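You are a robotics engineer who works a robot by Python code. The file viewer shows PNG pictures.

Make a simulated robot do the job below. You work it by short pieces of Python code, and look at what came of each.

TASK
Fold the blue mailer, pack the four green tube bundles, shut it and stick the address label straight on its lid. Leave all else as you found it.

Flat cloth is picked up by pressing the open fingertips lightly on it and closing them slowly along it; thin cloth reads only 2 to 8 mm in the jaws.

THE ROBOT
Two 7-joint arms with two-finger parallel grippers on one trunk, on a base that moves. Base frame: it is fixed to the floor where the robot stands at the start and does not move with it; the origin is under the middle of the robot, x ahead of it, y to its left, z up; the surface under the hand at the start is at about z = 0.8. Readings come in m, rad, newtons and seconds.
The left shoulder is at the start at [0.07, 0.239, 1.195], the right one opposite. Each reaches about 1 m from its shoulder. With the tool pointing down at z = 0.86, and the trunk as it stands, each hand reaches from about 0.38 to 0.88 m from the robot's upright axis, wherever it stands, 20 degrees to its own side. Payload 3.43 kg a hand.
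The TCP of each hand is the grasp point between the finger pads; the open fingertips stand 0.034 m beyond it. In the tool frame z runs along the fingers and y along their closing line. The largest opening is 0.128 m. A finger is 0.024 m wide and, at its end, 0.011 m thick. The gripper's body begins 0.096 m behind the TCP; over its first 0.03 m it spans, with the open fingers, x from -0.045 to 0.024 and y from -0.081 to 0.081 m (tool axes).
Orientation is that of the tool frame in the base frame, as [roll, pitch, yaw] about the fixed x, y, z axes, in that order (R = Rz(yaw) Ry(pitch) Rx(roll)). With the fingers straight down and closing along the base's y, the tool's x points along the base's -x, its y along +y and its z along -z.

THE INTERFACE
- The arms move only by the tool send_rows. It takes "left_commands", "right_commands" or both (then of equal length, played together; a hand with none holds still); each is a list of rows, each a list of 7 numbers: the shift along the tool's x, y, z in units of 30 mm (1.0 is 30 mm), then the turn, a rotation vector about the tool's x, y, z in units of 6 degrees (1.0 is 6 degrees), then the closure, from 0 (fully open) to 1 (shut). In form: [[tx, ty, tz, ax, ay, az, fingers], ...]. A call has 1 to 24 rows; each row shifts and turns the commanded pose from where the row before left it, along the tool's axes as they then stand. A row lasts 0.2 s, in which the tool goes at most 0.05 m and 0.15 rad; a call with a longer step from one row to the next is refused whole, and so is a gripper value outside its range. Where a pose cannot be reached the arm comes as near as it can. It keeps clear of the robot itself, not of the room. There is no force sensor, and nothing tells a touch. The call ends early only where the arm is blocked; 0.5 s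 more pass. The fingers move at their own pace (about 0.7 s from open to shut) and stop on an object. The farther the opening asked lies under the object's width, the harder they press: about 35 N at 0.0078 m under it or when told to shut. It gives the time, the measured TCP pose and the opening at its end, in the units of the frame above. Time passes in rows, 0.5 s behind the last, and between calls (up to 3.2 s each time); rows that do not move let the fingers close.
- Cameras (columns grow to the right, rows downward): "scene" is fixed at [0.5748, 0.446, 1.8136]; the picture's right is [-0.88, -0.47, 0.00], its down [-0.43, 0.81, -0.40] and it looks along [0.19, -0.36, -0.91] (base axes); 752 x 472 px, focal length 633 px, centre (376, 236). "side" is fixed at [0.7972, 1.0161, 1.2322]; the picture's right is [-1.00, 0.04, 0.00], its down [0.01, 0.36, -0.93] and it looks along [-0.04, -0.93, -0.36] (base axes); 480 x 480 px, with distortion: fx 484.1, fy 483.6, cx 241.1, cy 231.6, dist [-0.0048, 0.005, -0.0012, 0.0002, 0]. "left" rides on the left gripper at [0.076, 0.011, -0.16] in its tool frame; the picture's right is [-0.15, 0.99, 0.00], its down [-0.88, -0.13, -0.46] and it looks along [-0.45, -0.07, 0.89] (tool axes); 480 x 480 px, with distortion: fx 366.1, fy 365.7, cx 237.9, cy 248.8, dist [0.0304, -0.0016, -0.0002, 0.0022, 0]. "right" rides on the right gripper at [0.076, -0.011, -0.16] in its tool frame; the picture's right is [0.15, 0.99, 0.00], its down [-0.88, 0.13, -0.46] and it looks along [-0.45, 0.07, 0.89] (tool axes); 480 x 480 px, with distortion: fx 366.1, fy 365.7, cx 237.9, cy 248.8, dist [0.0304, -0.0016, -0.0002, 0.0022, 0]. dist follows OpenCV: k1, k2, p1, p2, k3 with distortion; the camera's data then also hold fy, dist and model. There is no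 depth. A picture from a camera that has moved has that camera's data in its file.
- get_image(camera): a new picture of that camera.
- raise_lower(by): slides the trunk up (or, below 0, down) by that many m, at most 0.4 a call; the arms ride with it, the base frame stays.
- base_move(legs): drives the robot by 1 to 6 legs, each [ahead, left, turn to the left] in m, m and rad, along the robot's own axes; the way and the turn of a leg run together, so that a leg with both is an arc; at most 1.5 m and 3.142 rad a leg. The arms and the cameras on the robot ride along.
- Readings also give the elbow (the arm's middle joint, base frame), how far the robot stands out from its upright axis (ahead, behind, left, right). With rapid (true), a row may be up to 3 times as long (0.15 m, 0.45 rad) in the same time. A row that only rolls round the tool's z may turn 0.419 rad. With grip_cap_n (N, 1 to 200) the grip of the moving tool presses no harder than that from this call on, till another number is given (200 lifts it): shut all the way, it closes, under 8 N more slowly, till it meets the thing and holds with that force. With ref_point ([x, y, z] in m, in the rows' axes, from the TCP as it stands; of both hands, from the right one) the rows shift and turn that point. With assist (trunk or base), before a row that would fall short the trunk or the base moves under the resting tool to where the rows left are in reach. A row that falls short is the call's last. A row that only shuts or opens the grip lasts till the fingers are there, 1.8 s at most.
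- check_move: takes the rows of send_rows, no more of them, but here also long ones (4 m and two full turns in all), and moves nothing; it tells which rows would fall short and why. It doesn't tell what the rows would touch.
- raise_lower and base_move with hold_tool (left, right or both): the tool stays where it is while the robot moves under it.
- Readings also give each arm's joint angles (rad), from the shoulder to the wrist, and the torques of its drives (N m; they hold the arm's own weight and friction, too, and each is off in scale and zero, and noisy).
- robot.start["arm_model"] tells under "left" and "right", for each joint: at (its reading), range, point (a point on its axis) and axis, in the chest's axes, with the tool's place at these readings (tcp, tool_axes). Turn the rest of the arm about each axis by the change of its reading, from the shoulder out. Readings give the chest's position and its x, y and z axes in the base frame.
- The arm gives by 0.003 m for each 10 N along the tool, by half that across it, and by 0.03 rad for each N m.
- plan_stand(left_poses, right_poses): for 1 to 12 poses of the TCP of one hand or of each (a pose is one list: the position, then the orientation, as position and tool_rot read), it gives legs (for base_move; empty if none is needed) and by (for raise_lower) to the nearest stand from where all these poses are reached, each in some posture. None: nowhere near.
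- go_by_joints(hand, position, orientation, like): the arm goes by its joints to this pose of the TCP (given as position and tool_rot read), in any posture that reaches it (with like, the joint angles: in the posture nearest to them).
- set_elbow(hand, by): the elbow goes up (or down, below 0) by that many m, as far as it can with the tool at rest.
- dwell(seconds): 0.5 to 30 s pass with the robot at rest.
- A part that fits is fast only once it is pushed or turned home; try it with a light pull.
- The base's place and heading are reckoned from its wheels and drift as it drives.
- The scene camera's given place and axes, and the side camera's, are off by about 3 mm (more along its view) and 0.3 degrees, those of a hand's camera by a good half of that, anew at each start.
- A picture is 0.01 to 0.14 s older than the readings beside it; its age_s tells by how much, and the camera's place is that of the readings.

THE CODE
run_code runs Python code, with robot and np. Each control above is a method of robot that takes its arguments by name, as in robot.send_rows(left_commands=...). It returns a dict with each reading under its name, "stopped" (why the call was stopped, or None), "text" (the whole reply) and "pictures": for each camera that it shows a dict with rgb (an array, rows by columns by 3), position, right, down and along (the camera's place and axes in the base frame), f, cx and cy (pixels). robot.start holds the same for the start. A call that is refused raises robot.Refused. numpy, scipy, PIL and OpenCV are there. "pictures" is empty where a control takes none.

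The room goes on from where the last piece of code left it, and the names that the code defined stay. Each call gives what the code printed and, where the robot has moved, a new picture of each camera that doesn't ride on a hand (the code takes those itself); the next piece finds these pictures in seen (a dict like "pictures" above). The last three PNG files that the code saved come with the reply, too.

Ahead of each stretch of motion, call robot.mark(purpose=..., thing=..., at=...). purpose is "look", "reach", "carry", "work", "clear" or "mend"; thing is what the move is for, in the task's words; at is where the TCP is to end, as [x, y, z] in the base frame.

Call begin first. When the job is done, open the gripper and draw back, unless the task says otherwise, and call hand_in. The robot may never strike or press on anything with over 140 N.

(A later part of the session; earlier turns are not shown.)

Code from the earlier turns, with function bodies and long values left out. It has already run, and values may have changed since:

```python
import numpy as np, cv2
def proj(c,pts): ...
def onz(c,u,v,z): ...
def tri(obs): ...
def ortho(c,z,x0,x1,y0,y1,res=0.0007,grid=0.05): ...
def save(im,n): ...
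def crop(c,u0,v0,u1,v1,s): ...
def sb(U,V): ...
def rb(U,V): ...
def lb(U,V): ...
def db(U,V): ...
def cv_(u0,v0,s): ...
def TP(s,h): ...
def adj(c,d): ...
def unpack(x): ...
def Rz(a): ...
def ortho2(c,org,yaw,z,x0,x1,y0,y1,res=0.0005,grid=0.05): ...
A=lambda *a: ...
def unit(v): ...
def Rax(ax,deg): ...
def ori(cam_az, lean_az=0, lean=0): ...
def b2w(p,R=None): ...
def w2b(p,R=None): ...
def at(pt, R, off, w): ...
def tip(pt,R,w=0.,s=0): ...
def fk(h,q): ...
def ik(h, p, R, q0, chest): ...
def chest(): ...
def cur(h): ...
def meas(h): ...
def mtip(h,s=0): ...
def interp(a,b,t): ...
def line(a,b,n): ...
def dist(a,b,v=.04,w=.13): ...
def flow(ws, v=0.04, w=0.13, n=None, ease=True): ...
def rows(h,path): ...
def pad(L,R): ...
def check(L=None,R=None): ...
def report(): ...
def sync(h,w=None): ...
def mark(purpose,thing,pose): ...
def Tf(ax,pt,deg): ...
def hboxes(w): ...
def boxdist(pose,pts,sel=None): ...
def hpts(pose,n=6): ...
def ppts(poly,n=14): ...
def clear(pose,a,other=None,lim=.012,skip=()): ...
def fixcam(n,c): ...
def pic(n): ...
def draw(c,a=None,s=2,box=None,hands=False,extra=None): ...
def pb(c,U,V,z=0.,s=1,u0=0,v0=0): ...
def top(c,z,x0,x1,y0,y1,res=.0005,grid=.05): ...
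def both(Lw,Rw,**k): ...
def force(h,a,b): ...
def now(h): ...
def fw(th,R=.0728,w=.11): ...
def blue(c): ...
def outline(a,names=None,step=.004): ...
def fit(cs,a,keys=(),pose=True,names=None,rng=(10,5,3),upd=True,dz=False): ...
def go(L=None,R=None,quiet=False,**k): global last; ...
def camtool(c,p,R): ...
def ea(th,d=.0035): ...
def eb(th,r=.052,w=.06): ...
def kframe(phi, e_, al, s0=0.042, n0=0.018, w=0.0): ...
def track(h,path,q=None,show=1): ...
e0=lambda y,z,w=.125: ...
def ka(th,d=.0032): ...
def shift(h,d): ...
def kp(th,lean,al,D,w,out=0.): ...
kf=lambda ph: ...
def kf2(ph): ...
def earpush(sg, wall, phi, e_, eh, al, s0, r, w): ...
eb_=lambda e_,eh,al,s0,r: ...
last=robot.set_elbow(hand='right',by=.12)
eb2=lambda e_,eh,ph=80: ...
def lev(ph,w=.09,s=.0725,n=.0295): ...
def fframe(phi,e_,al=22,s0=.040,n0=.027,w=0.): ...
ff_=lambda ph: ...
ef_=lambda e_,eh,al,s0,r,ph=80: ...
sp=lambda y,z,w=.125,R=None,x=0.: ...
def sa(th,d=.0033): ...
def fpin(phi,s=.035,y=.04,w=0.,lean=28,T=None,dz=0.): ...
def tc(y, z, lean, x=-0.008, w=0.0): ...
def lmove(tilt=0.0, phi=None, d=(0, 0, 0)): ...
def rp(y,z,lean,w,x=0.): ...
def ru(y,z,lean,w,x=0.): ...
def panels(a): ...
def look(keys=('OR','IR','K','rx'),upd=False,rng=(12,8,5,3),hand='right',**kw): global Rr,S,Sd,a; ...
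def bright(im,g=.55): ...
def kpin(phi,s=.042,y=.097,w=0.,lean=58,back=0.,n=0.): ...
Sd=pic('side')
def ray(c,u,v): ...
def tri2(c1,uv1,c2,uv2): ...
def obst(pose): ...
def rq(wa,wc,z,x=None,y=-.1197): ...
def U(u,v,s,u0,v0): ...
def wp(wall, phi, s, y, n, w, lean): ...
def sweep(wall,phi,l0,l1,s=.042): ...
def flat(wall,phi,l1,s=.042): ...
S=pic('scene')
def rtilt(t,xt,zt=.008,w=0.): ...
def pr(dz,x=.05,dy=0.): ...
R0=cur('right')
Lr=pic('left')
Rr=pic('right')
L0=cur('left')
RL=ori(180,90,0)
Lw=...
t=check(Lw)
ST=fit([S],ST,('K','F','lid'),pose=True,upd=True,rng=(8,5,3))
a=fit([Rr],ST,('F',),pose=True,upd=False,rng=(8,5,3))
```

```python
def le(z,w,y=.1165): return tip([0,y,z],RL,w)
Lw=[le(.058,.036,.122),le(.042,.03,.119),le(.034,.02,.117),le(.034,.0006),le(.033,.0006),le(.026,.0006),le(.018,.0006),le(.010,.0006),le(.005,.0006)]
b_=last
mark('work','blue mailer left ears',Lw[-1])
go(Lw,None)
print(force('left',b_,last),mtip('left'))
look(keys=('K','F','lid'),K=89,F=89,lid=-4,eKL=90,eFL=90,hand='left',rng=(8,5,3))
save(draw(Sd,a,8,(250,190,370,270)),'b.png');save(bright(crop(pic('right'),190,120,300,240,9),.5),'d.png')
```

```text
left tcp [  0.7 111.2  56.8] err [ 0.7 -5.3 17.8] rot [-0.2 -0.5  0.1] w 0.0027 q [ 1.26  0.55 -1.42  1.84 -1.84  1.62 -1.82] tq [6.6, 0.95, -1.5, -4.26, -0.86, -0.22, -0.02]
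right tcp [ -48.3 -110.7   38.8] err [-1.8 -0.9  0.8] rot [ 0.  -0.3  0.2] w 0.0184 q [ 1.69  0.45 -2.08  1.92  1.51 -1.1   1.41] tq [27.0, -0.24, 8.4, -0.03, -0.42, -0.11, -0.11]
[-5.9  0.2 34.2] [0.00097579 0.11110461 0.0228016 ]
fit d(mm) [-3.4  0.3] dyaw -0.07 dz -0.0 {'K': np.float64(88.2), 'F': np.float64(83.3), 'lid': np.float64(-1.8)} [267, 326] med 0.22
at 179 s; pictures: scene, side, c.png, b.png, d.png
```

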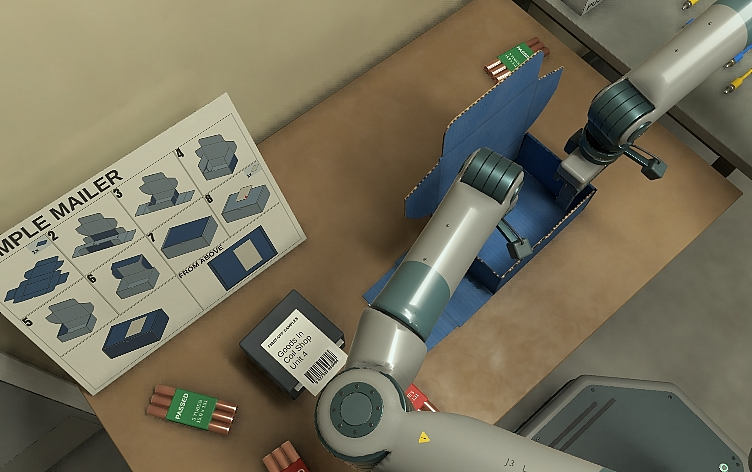

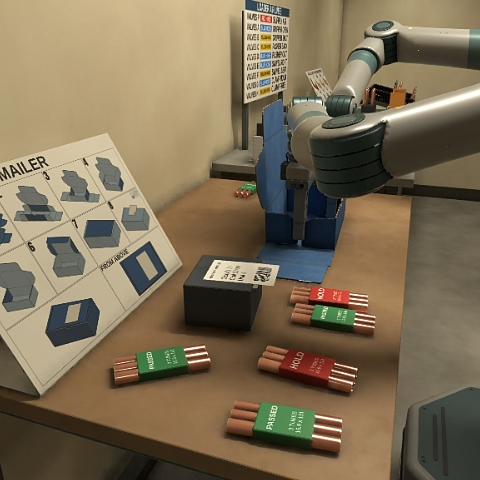

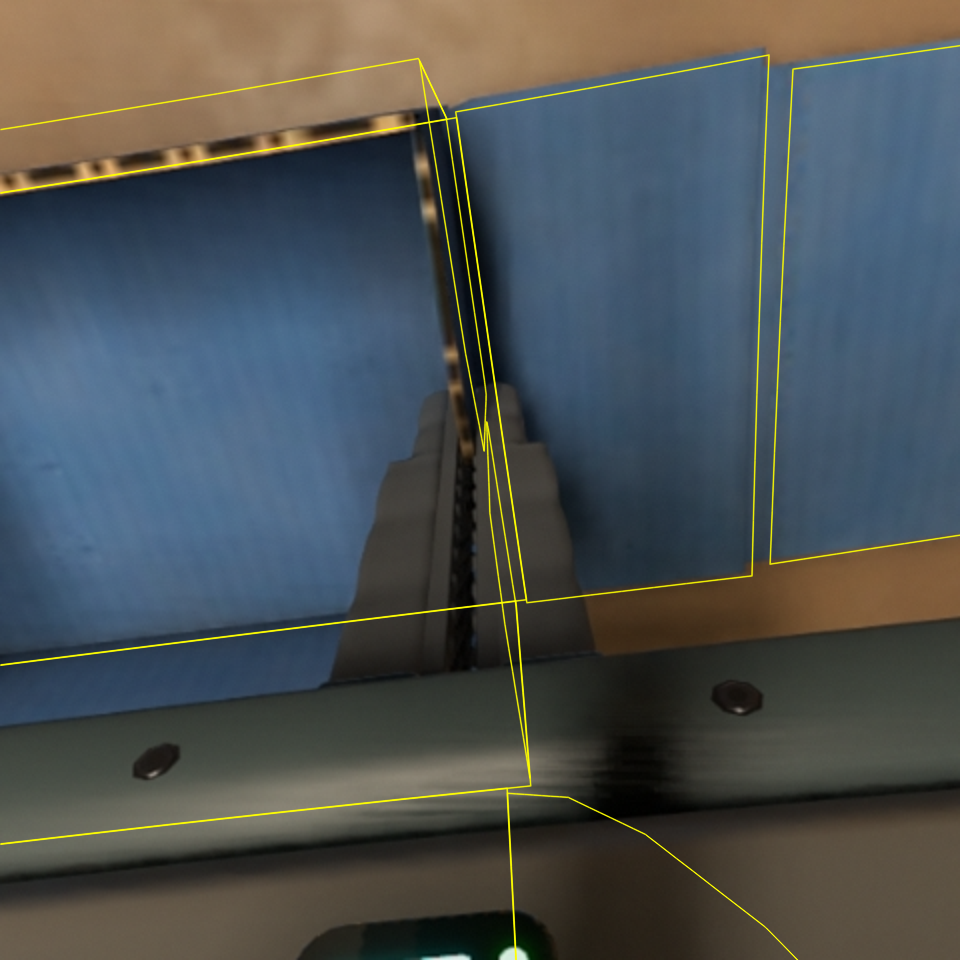

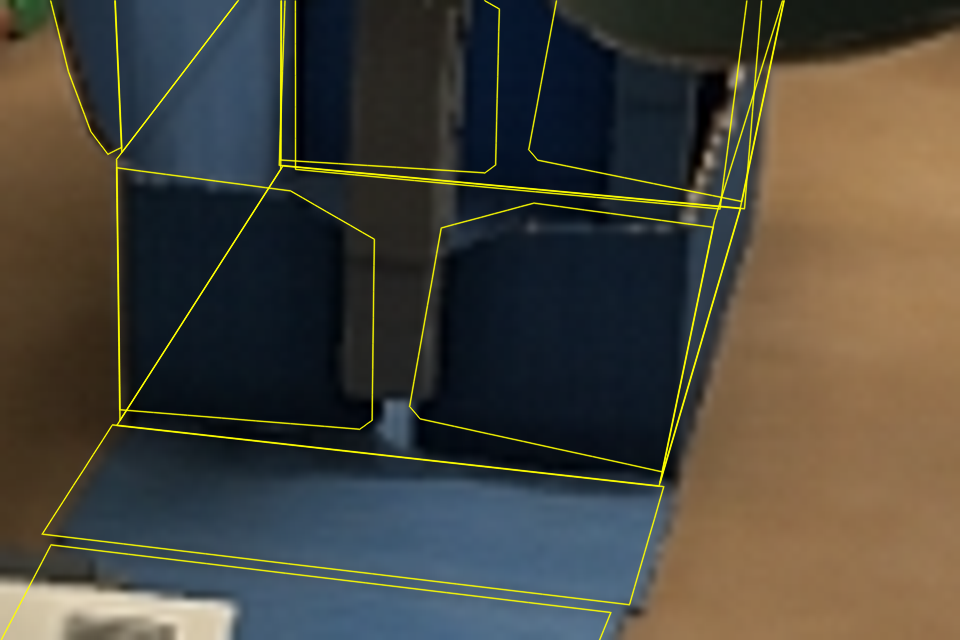

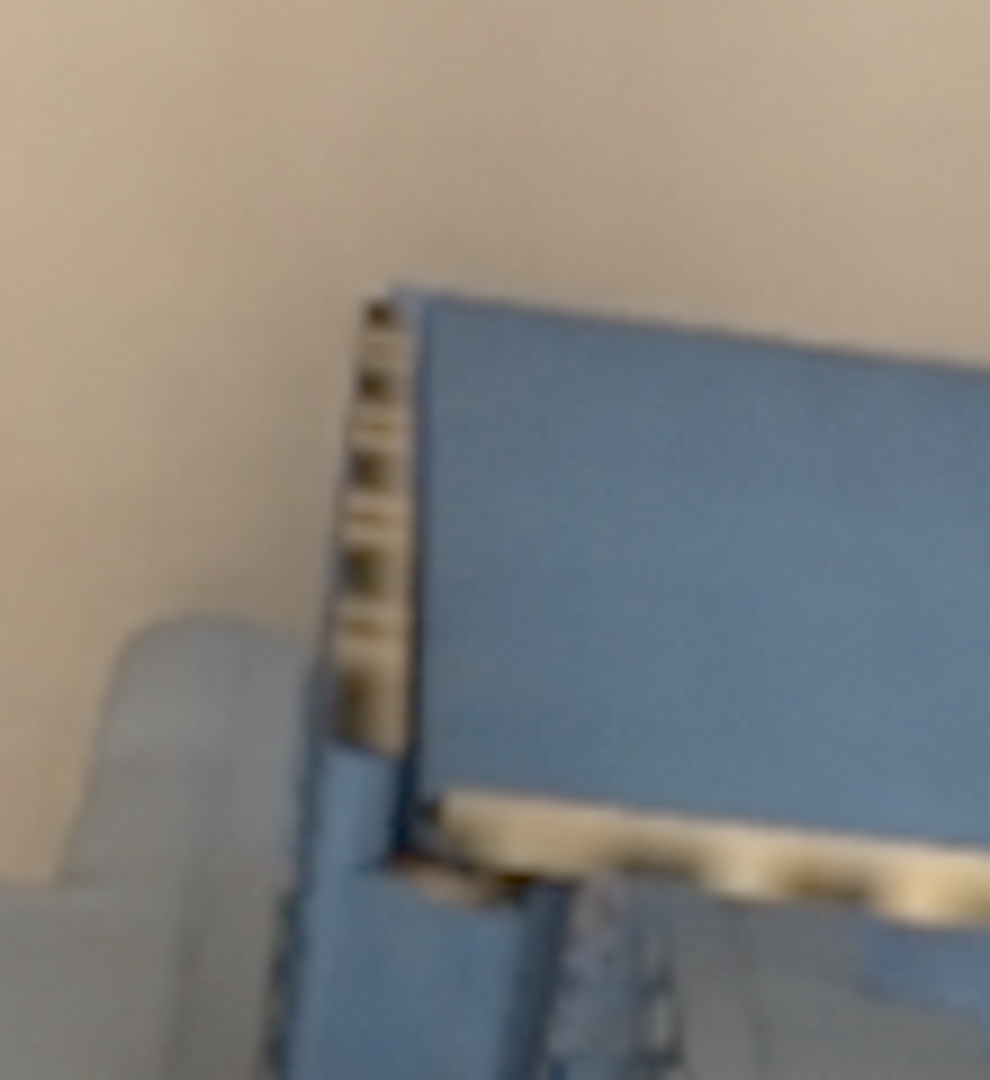

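```python
X=cur('right')[0][0]
mark('work','blue mailer right inner wall',rq(.0085,0,.006))
go([le(.010,.0006),le(.013,.0006),le(.013,.0006),le(.013,.0006)],[rq(.015,.012,.008),rq(.010,.004,.008),rq(.0085,0.,.007),rq(.0085,0.,.005)])
S=pic('scene');Sd=pic('side')
save(bright(crop(pic('right'),190,120,300,240,9),.5),'d.png');save(bright(crop(S,505,135,605,215,12),.5),'b.png');save(bright(crop(pic('left'),0,0,480,480,2),.6),'c.png')
```

```text
left tcp [  0.9 113.7  57.3] err [ 0.9 -2.8 10.3] rot [-0.3 -0.4  0.1] w 0.0027 q [ 1.26  0.55 -1.42  1.85 -1.84  1.62 -1.81] tq [12.89, 0.83, 5.77, -0.28, 0.45, 0.29, -0.06]
right tcp [ -47.1 -116.1   39.3] err [-0.7 -0.7  0.3] rot [-0.3 -0.1  0.1] w 0.0086 q [ 1.7   0.46 -2.08  1.93  1.51 -1.11  1.4 ] tq [26.68, 0.63, 8.05, 0.17, -0.46, -0.49, -0.04]
at 181 s; pictures: scene, side, d.png, b.png, c.png
```

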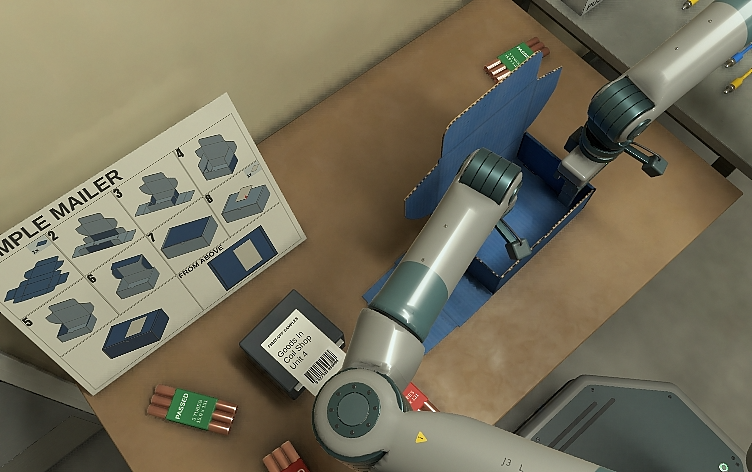

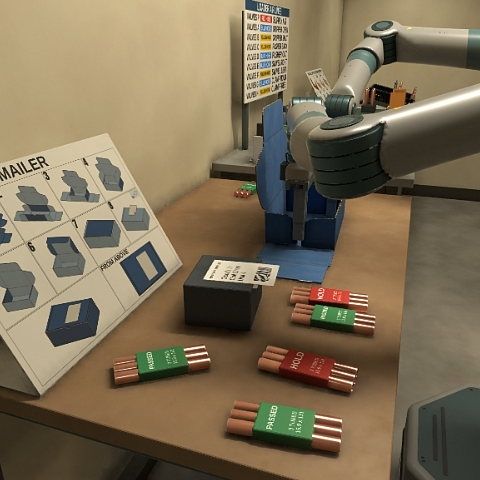

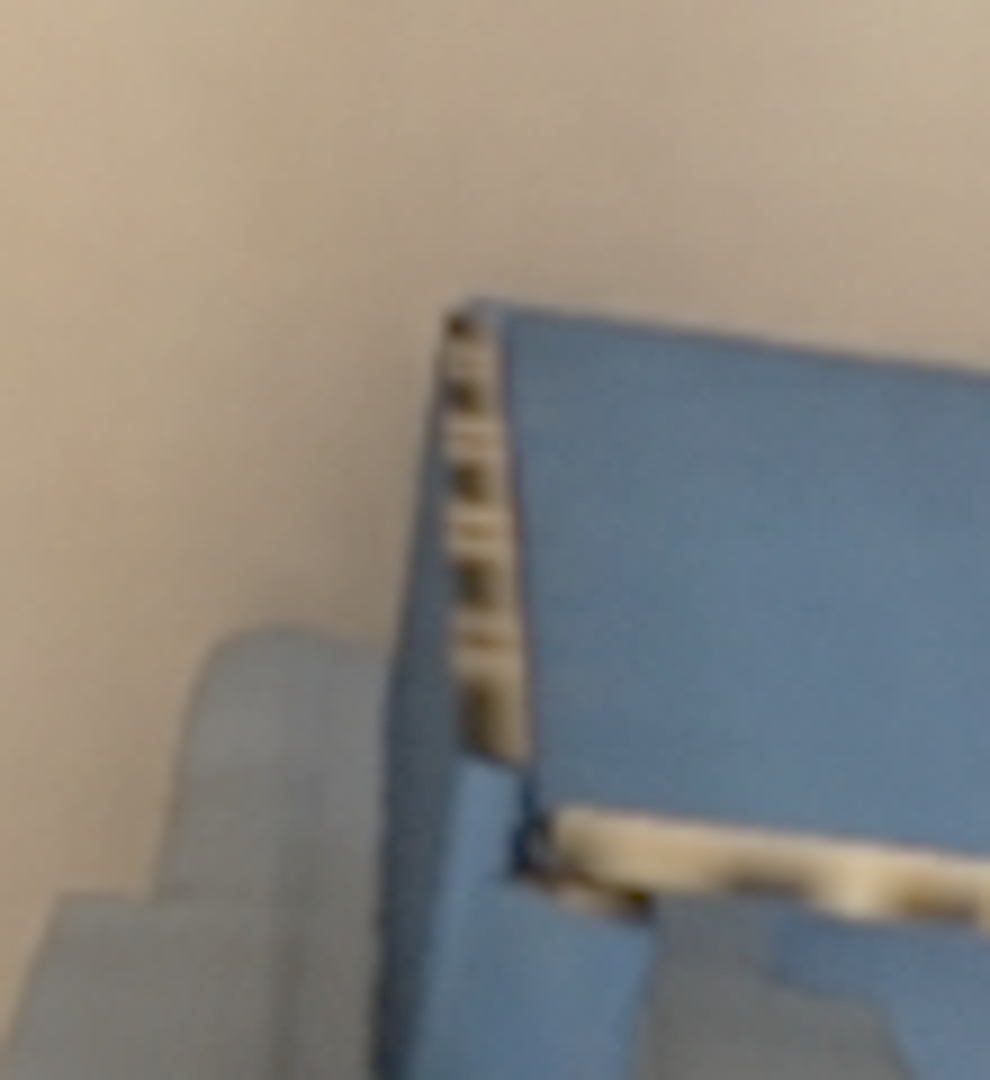

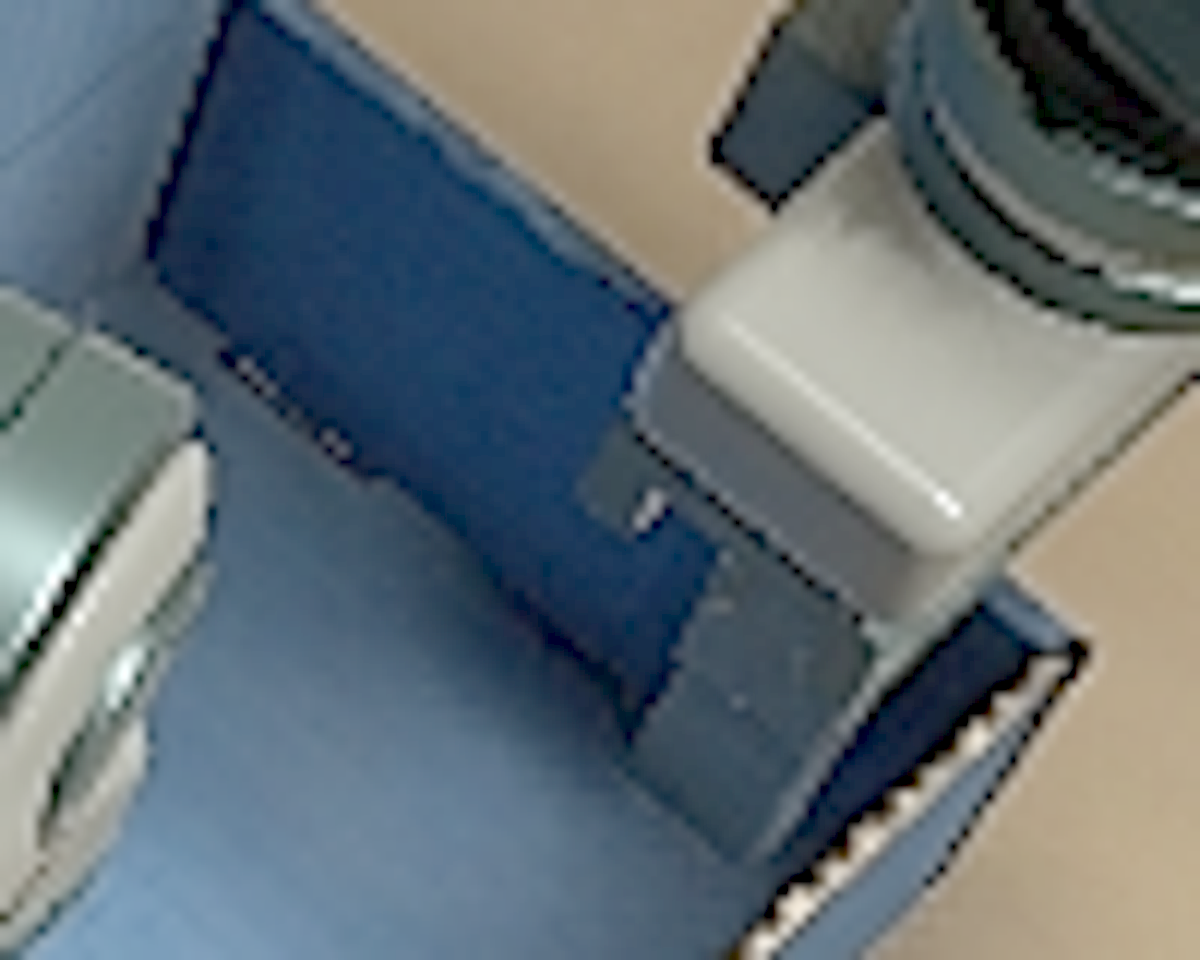

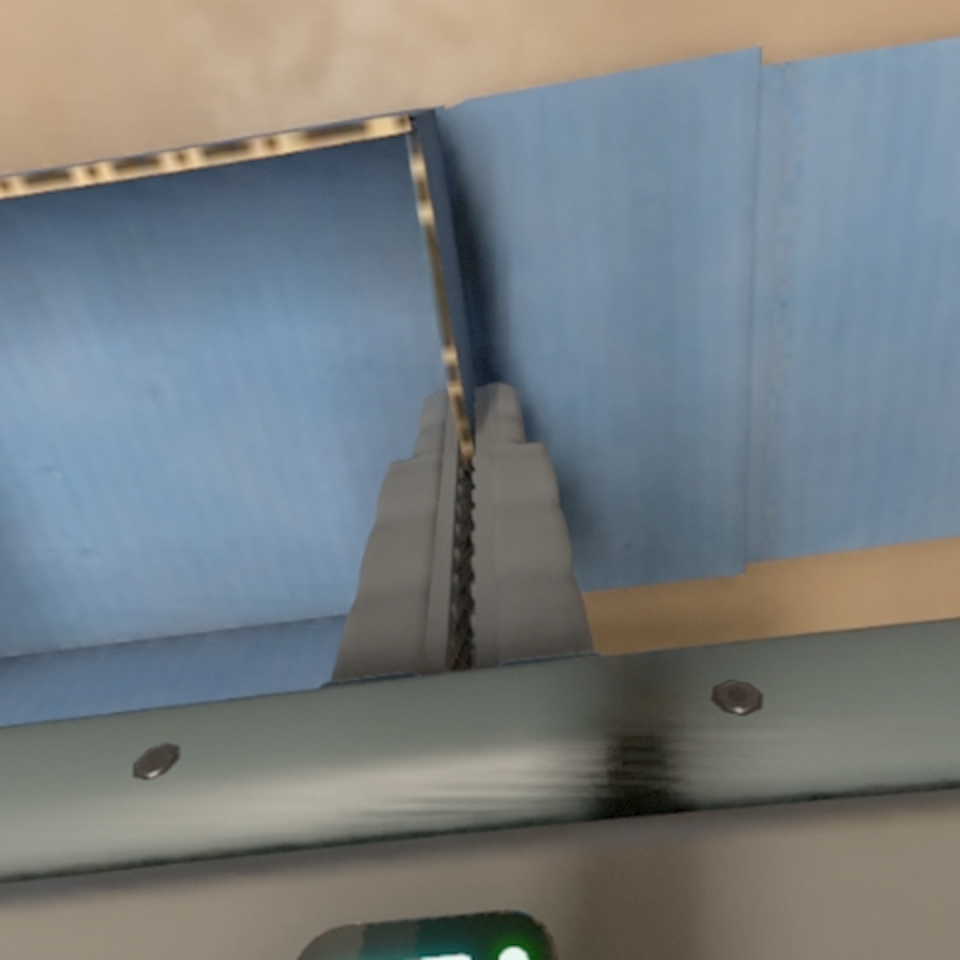

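```python
b_=last
mark('work','blue mailer right inner wall',rq(.0085,0,.002))
go(None,[rq(.0085,0.,z) for z in(.004,-.001,-.007,-.012,-.016)],grip_cap_n=20)
print(force('right',b_,last))
S=pic('scene')
save(bright(crop(pic('right'),190,120,300,240,9),.5),'d.png');save(bright(crop(S,505,135,605,215,12),.5),'b.png')
```

```text
left tcp [  0.8 114.1  57.3] err [ 0.8 -2.4 10.3] rot [-0.1 -0.4  0.1] w 0.0027 q [ 1.26  0.55 -1.43  1.83 -1.84  1.62 -1.82] tq [12.08, -0.03, 6.04, 1.21, 1.88, 0.43, -0.14]
right tcp [ -46.1 -116.2   36.4] err [ 0.4 -0.8 18.4] rot [ 0.  -0.3  0.3] w 0.0083 q [ 1.68  0.46 -2.08  1.92  1.51 -1.11  1.39] tq [6.46, -1.44, -4.0, -1.73, -1.04, 1.01, 0.23]
[-4.4 -4.9 46.2]
at 182 s; pictures: scene, side, d.png, b.png
```

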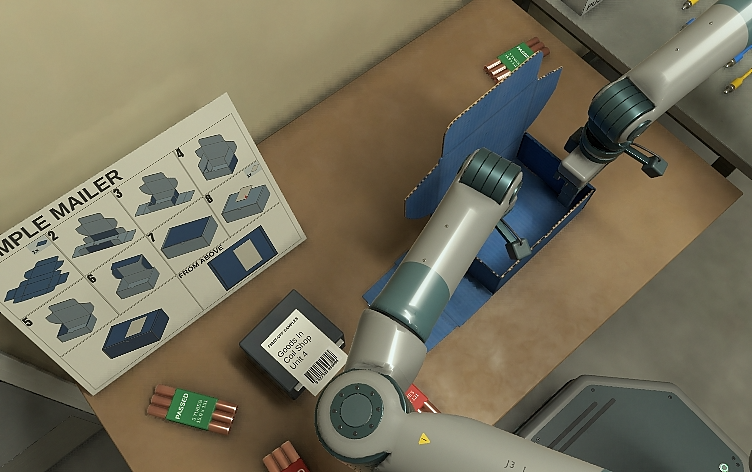

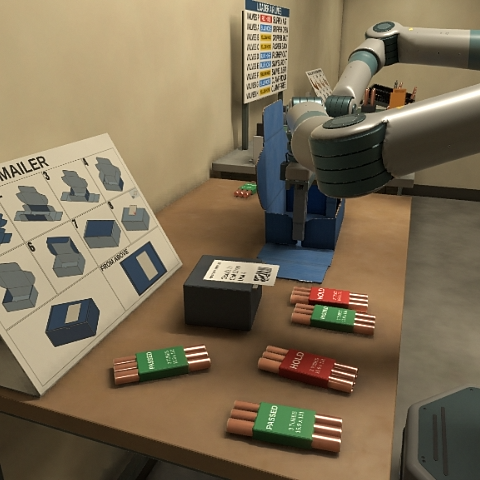

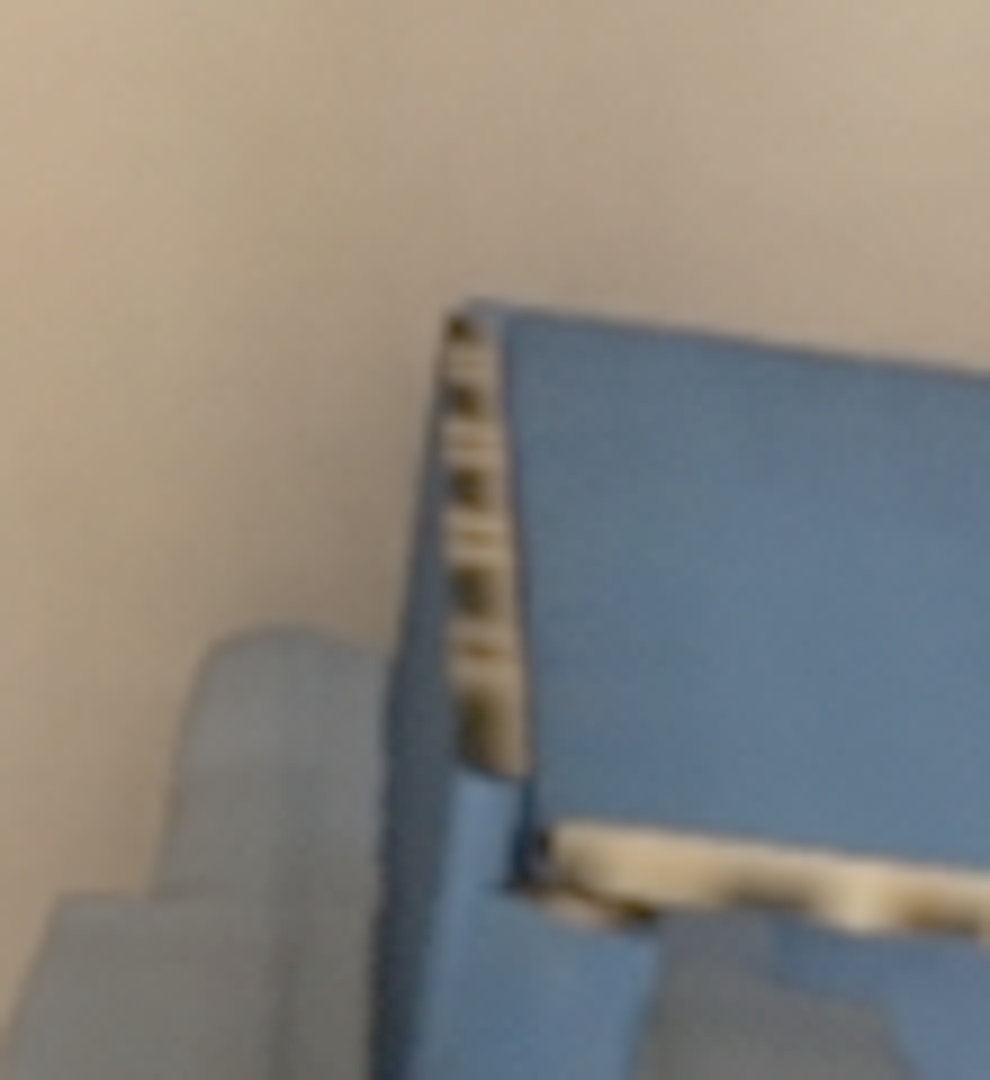

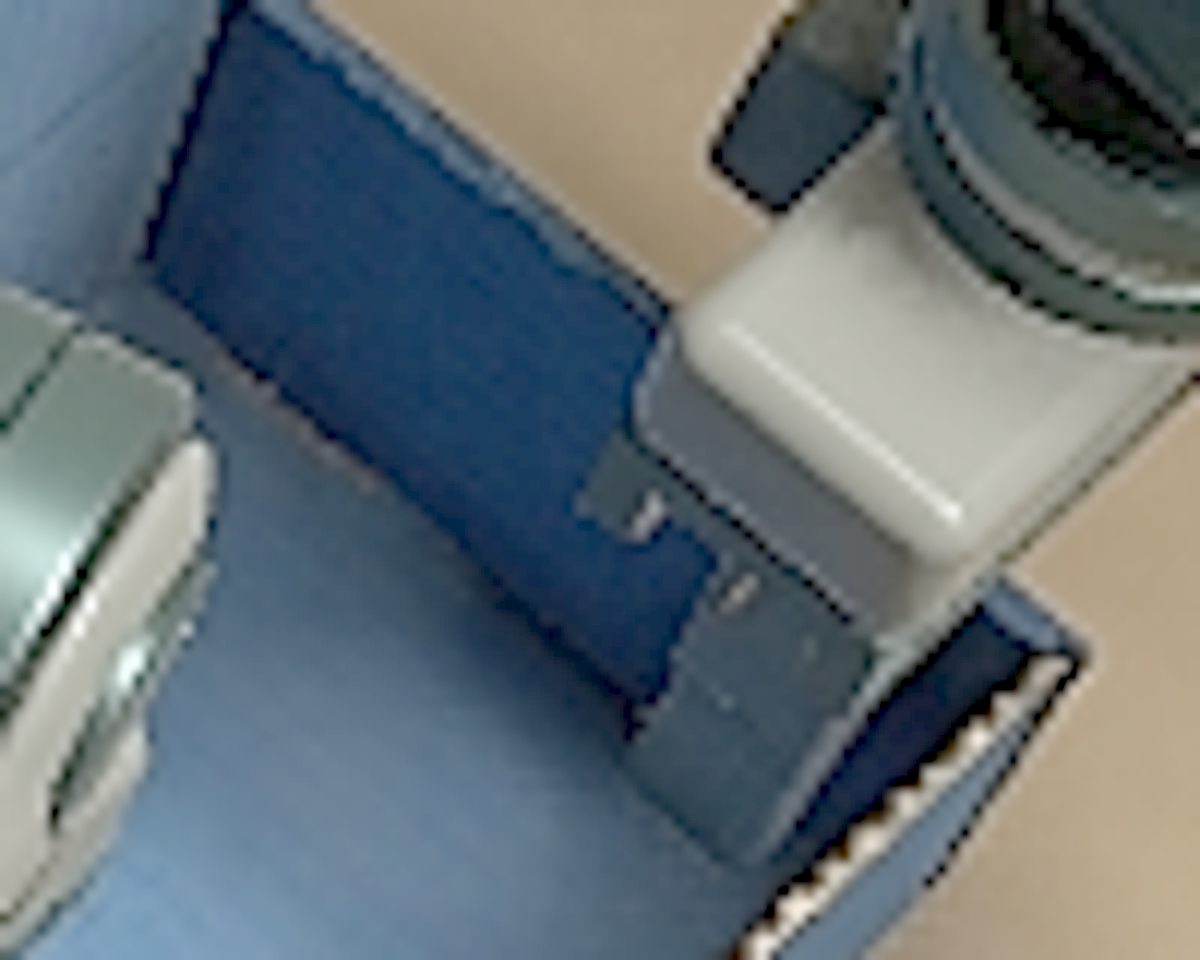

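```python
mark('work','blue mailer right side wall',rq(.0085,0,.008))
go(None,[rq(.0085,0.,-.006),rq(.0085,0.,.001),rq(.0085,.016,.003),rq(.0085,.022,.008)],grip_cap_n=200)
S=pic('scene')
save(bright(crop(pic('right'),190,120,300,240,9),.5),'d.png');save(bright(crop(S,505,135,605,215,12),.5),'b.png')
```

```text
left tcp [  0.8 113.9  57.2] err [ 0.8 -2.6 10.2] rot [-0.1 -0.4  0.1] w 0.0027 q [ 1.26  0.55 -1.43  1.84 -1.84  1.62 -1.81] tq [12.78, 0.24, 6.76, -1.46, 1.43, 0.26, -0.23]
right tcp [ -47.8 -118.3   42.2] err [-1.3 -2.8  0.2] rot [-0.1  0.1  0.1] w 0.0218 q [ 1.7   0.46 -2.08  1.93  1.52 -1.11  1.4 ] tq [26.41, 0.32, 8.3, -0.05, -0.47, -0.41, -0.12]
at 184 s; pictures: scene, side, d.png, b.png
```

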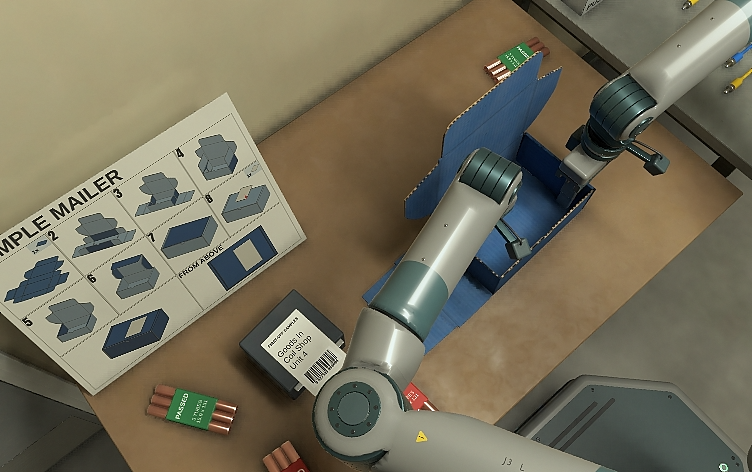

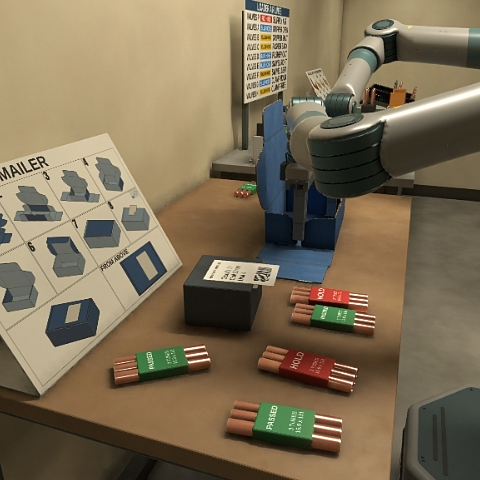

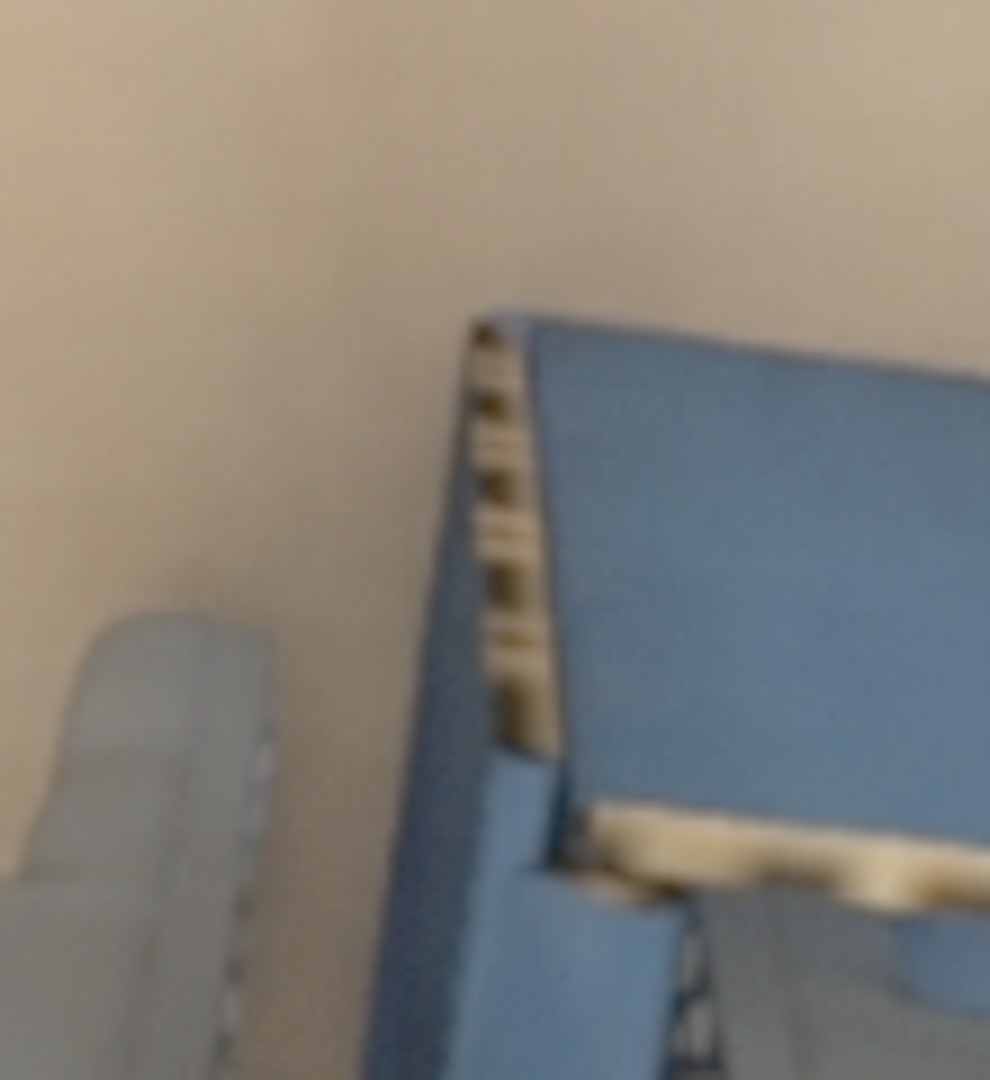

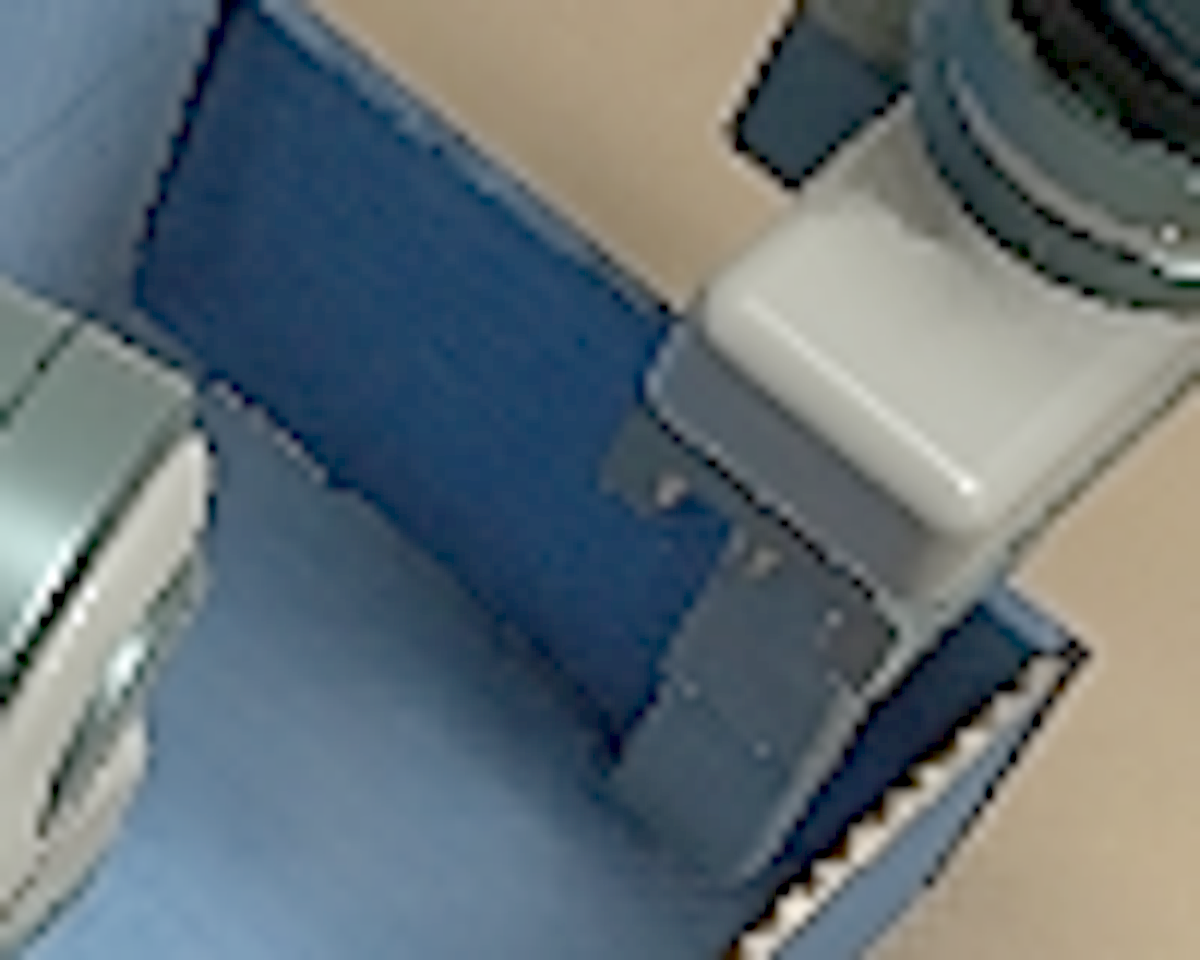

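```python
def rl(lean,z,w=0.,y=-.1152): return (A(X,y,z+.034),ori(180,90,lean),w)
b_=last
mark('work','blue mailer right inner wall',rl(7,.008))
go(None,[rl(2,.010,.014),rl(4.5,.010,.004),rl(6.5,.007),rl(7.5,.003),rl(7.5,.001)],grip_cap_n=200)
print(force('right',b_,last),mtip('right',1))
S=pic('scene');Rp=pic('right');KEEP={'lean':(S,Rp)}
save(bright(crop(Rp,190,120,300,240,9),.5),'d.png');save(bright(crop(S,505,135,605,215,12),.5),'b.png')
```

```text
left tcp [  0.6 112.8  56. ] err [ 0.6 -3.7  9. ] rot [-0.1 -0.4  0.1] w 0.0027 q [ 1.26  0.55 -1.43  1.84 -1.84  1.62 -1.82] tq [13.03, 0.56, 7.34, 0.4, 1.05, 0.18, -0.07]
right tcp [ -46.4 -117.    41.8] err [ 0.  -1.8  6.8] rot [ 4.8 -0.2  0.3] w 0.0107 q [ 1.7   0.43 -2.09  1.92  1.51 -1.14  1.41] tq [21.36, -1.44, 1.75, -0.91, -1.62, -2.36, 0.39]
[-2.3  6.7 13.2] [-0.04634578 -0.11323417  0.00758413]
at 185 s; pictures: scene, side, d.png, b.png
```

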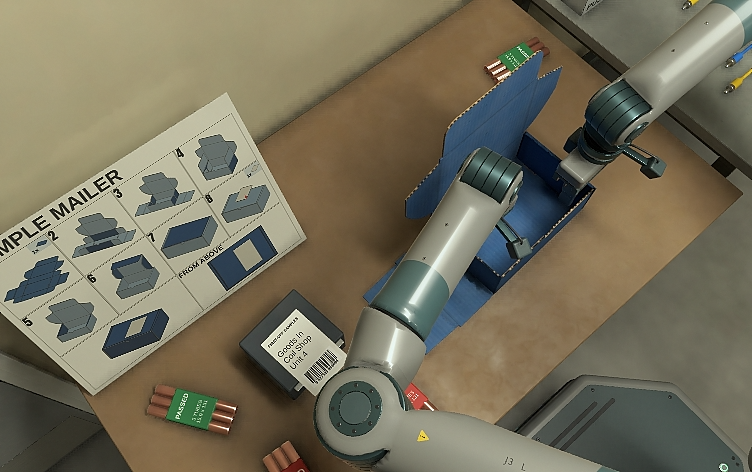

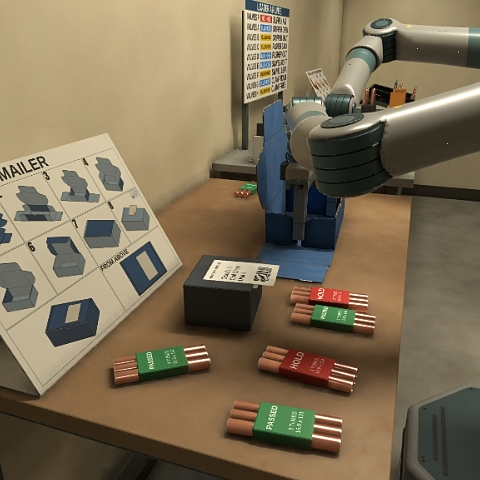

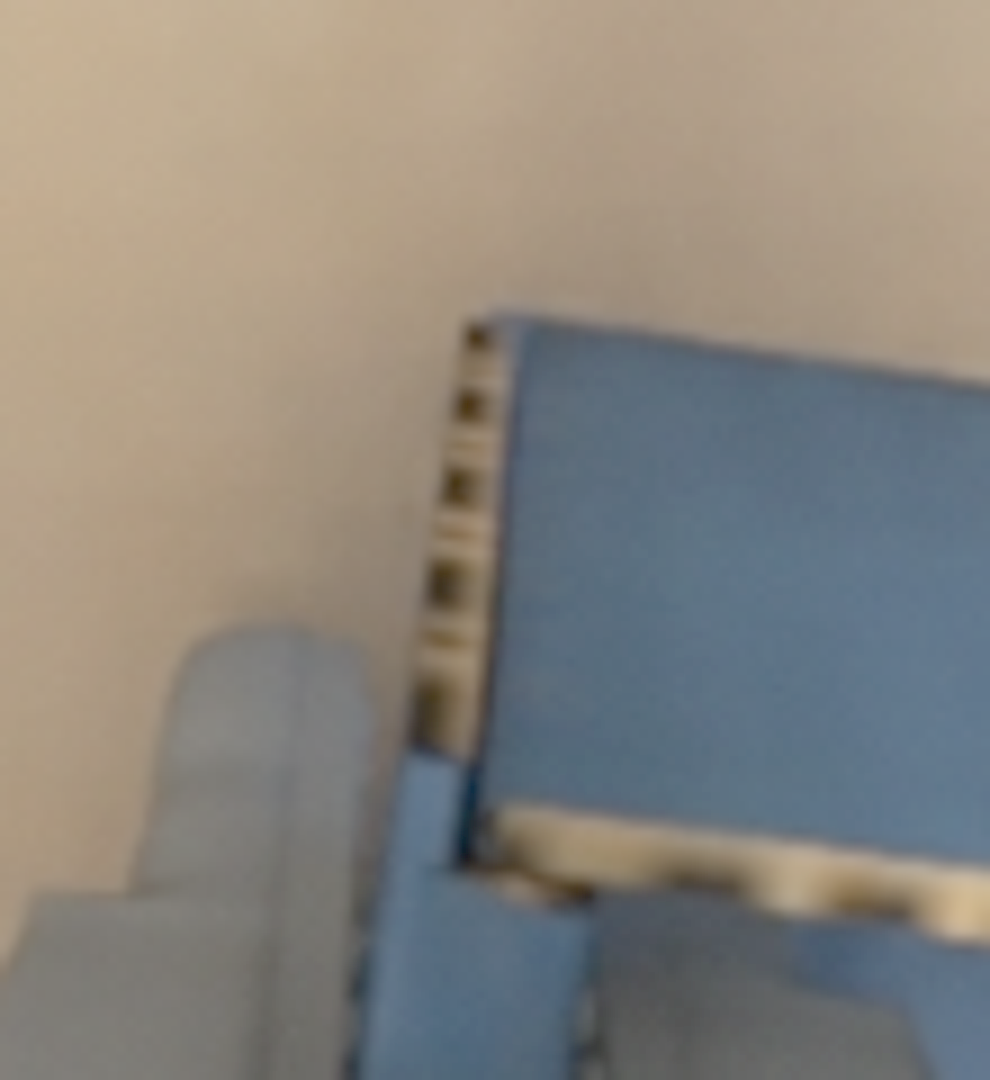

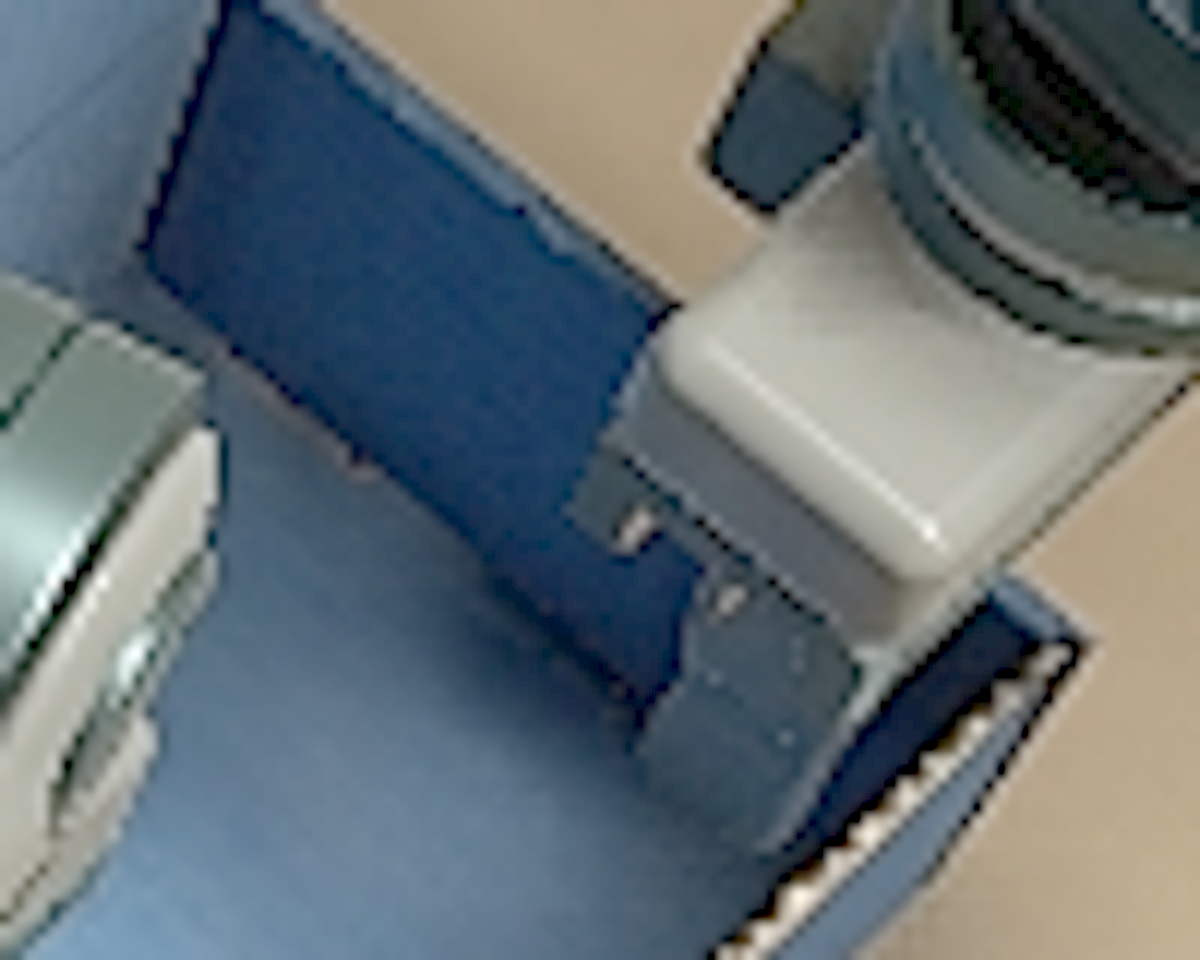

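```python
mark('work','blue mailer right inner wall',rl(7,.003))
go(None,[rl(7,z) for z in(-.003,-.008,-.013,-.016)],grip_cap_n=22)
print(force('right',b_,last),mtip('right',1))
S1=pic('scene');R1=pic('right');KEEP['drag']=(S1,R1)
go(None,[rl(5,-.005),rl(3,.002,.015),rl(1,.006,.022,-.1145)],grip_cap_n=200)
S=pic('scene');Rp=pic('right');KEEP['slack']=(S,Rp)
save(np.hstack([bright(crop(c,210,170,290,240,8),.5) for c in(R1,Rp)]),'d.png');save(np.hstack([bright(crop(c,505,135,585,215,9),.5) for c in(S1,S)]),'b.png')
```

```text
left tcp [  0.6 113.1  56. ] err [ 0.6 -3.4  9. ] rot [-0.1 -0.4  0.1] w 0.0027 q [ 1.26  0.54 -1.43  1.83 -1.84  1.61 -1.82] tq [12.47, -0.43, 6.74, 2.2, 2.08, 0.37, -0.12]
right tcp [ -46.7 -118.    40. ] err [-0.2 -2.8 22. ] rot [ 2.8 -0.3  0.3] w 0.013 q [ 1.7   0.42 -2.09  1.91  1.51 -1.16  1.42] tq [2.87, -4.1, -5.27, -1.77, -1.57, 1.2, 0.1]
[-5.4 -2.9 53.4] [-0.04655527 -0.11398793  0.00561854]
left tcp [  0.4 114.1  56.5] err [ 0.4 -2.4  9.5] rot [-0.1 -0.3  0.1] w 0.0027 q [ 1.26  0.55 -1.42  1.84 -1.83  1.62 -1.81] tq [13.16, 0.37, 7.49, 0.44, 0.37, 0.02, 0.0]
right tcp [ -46.9 -118.4   39.5] err [-0.4 -3.9 -0.5] rot [-0.1 -0.2  0.3] w 0.022 q [ 1.71  0.45 -2.09  1.93  1.52 -1.11  1.4 ] tq [26.92, 0.15, 8.98, 0.46, -0.36, -0.41, -0.02]
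at 188 s; pictures: scene, side, d.png, b.png
```

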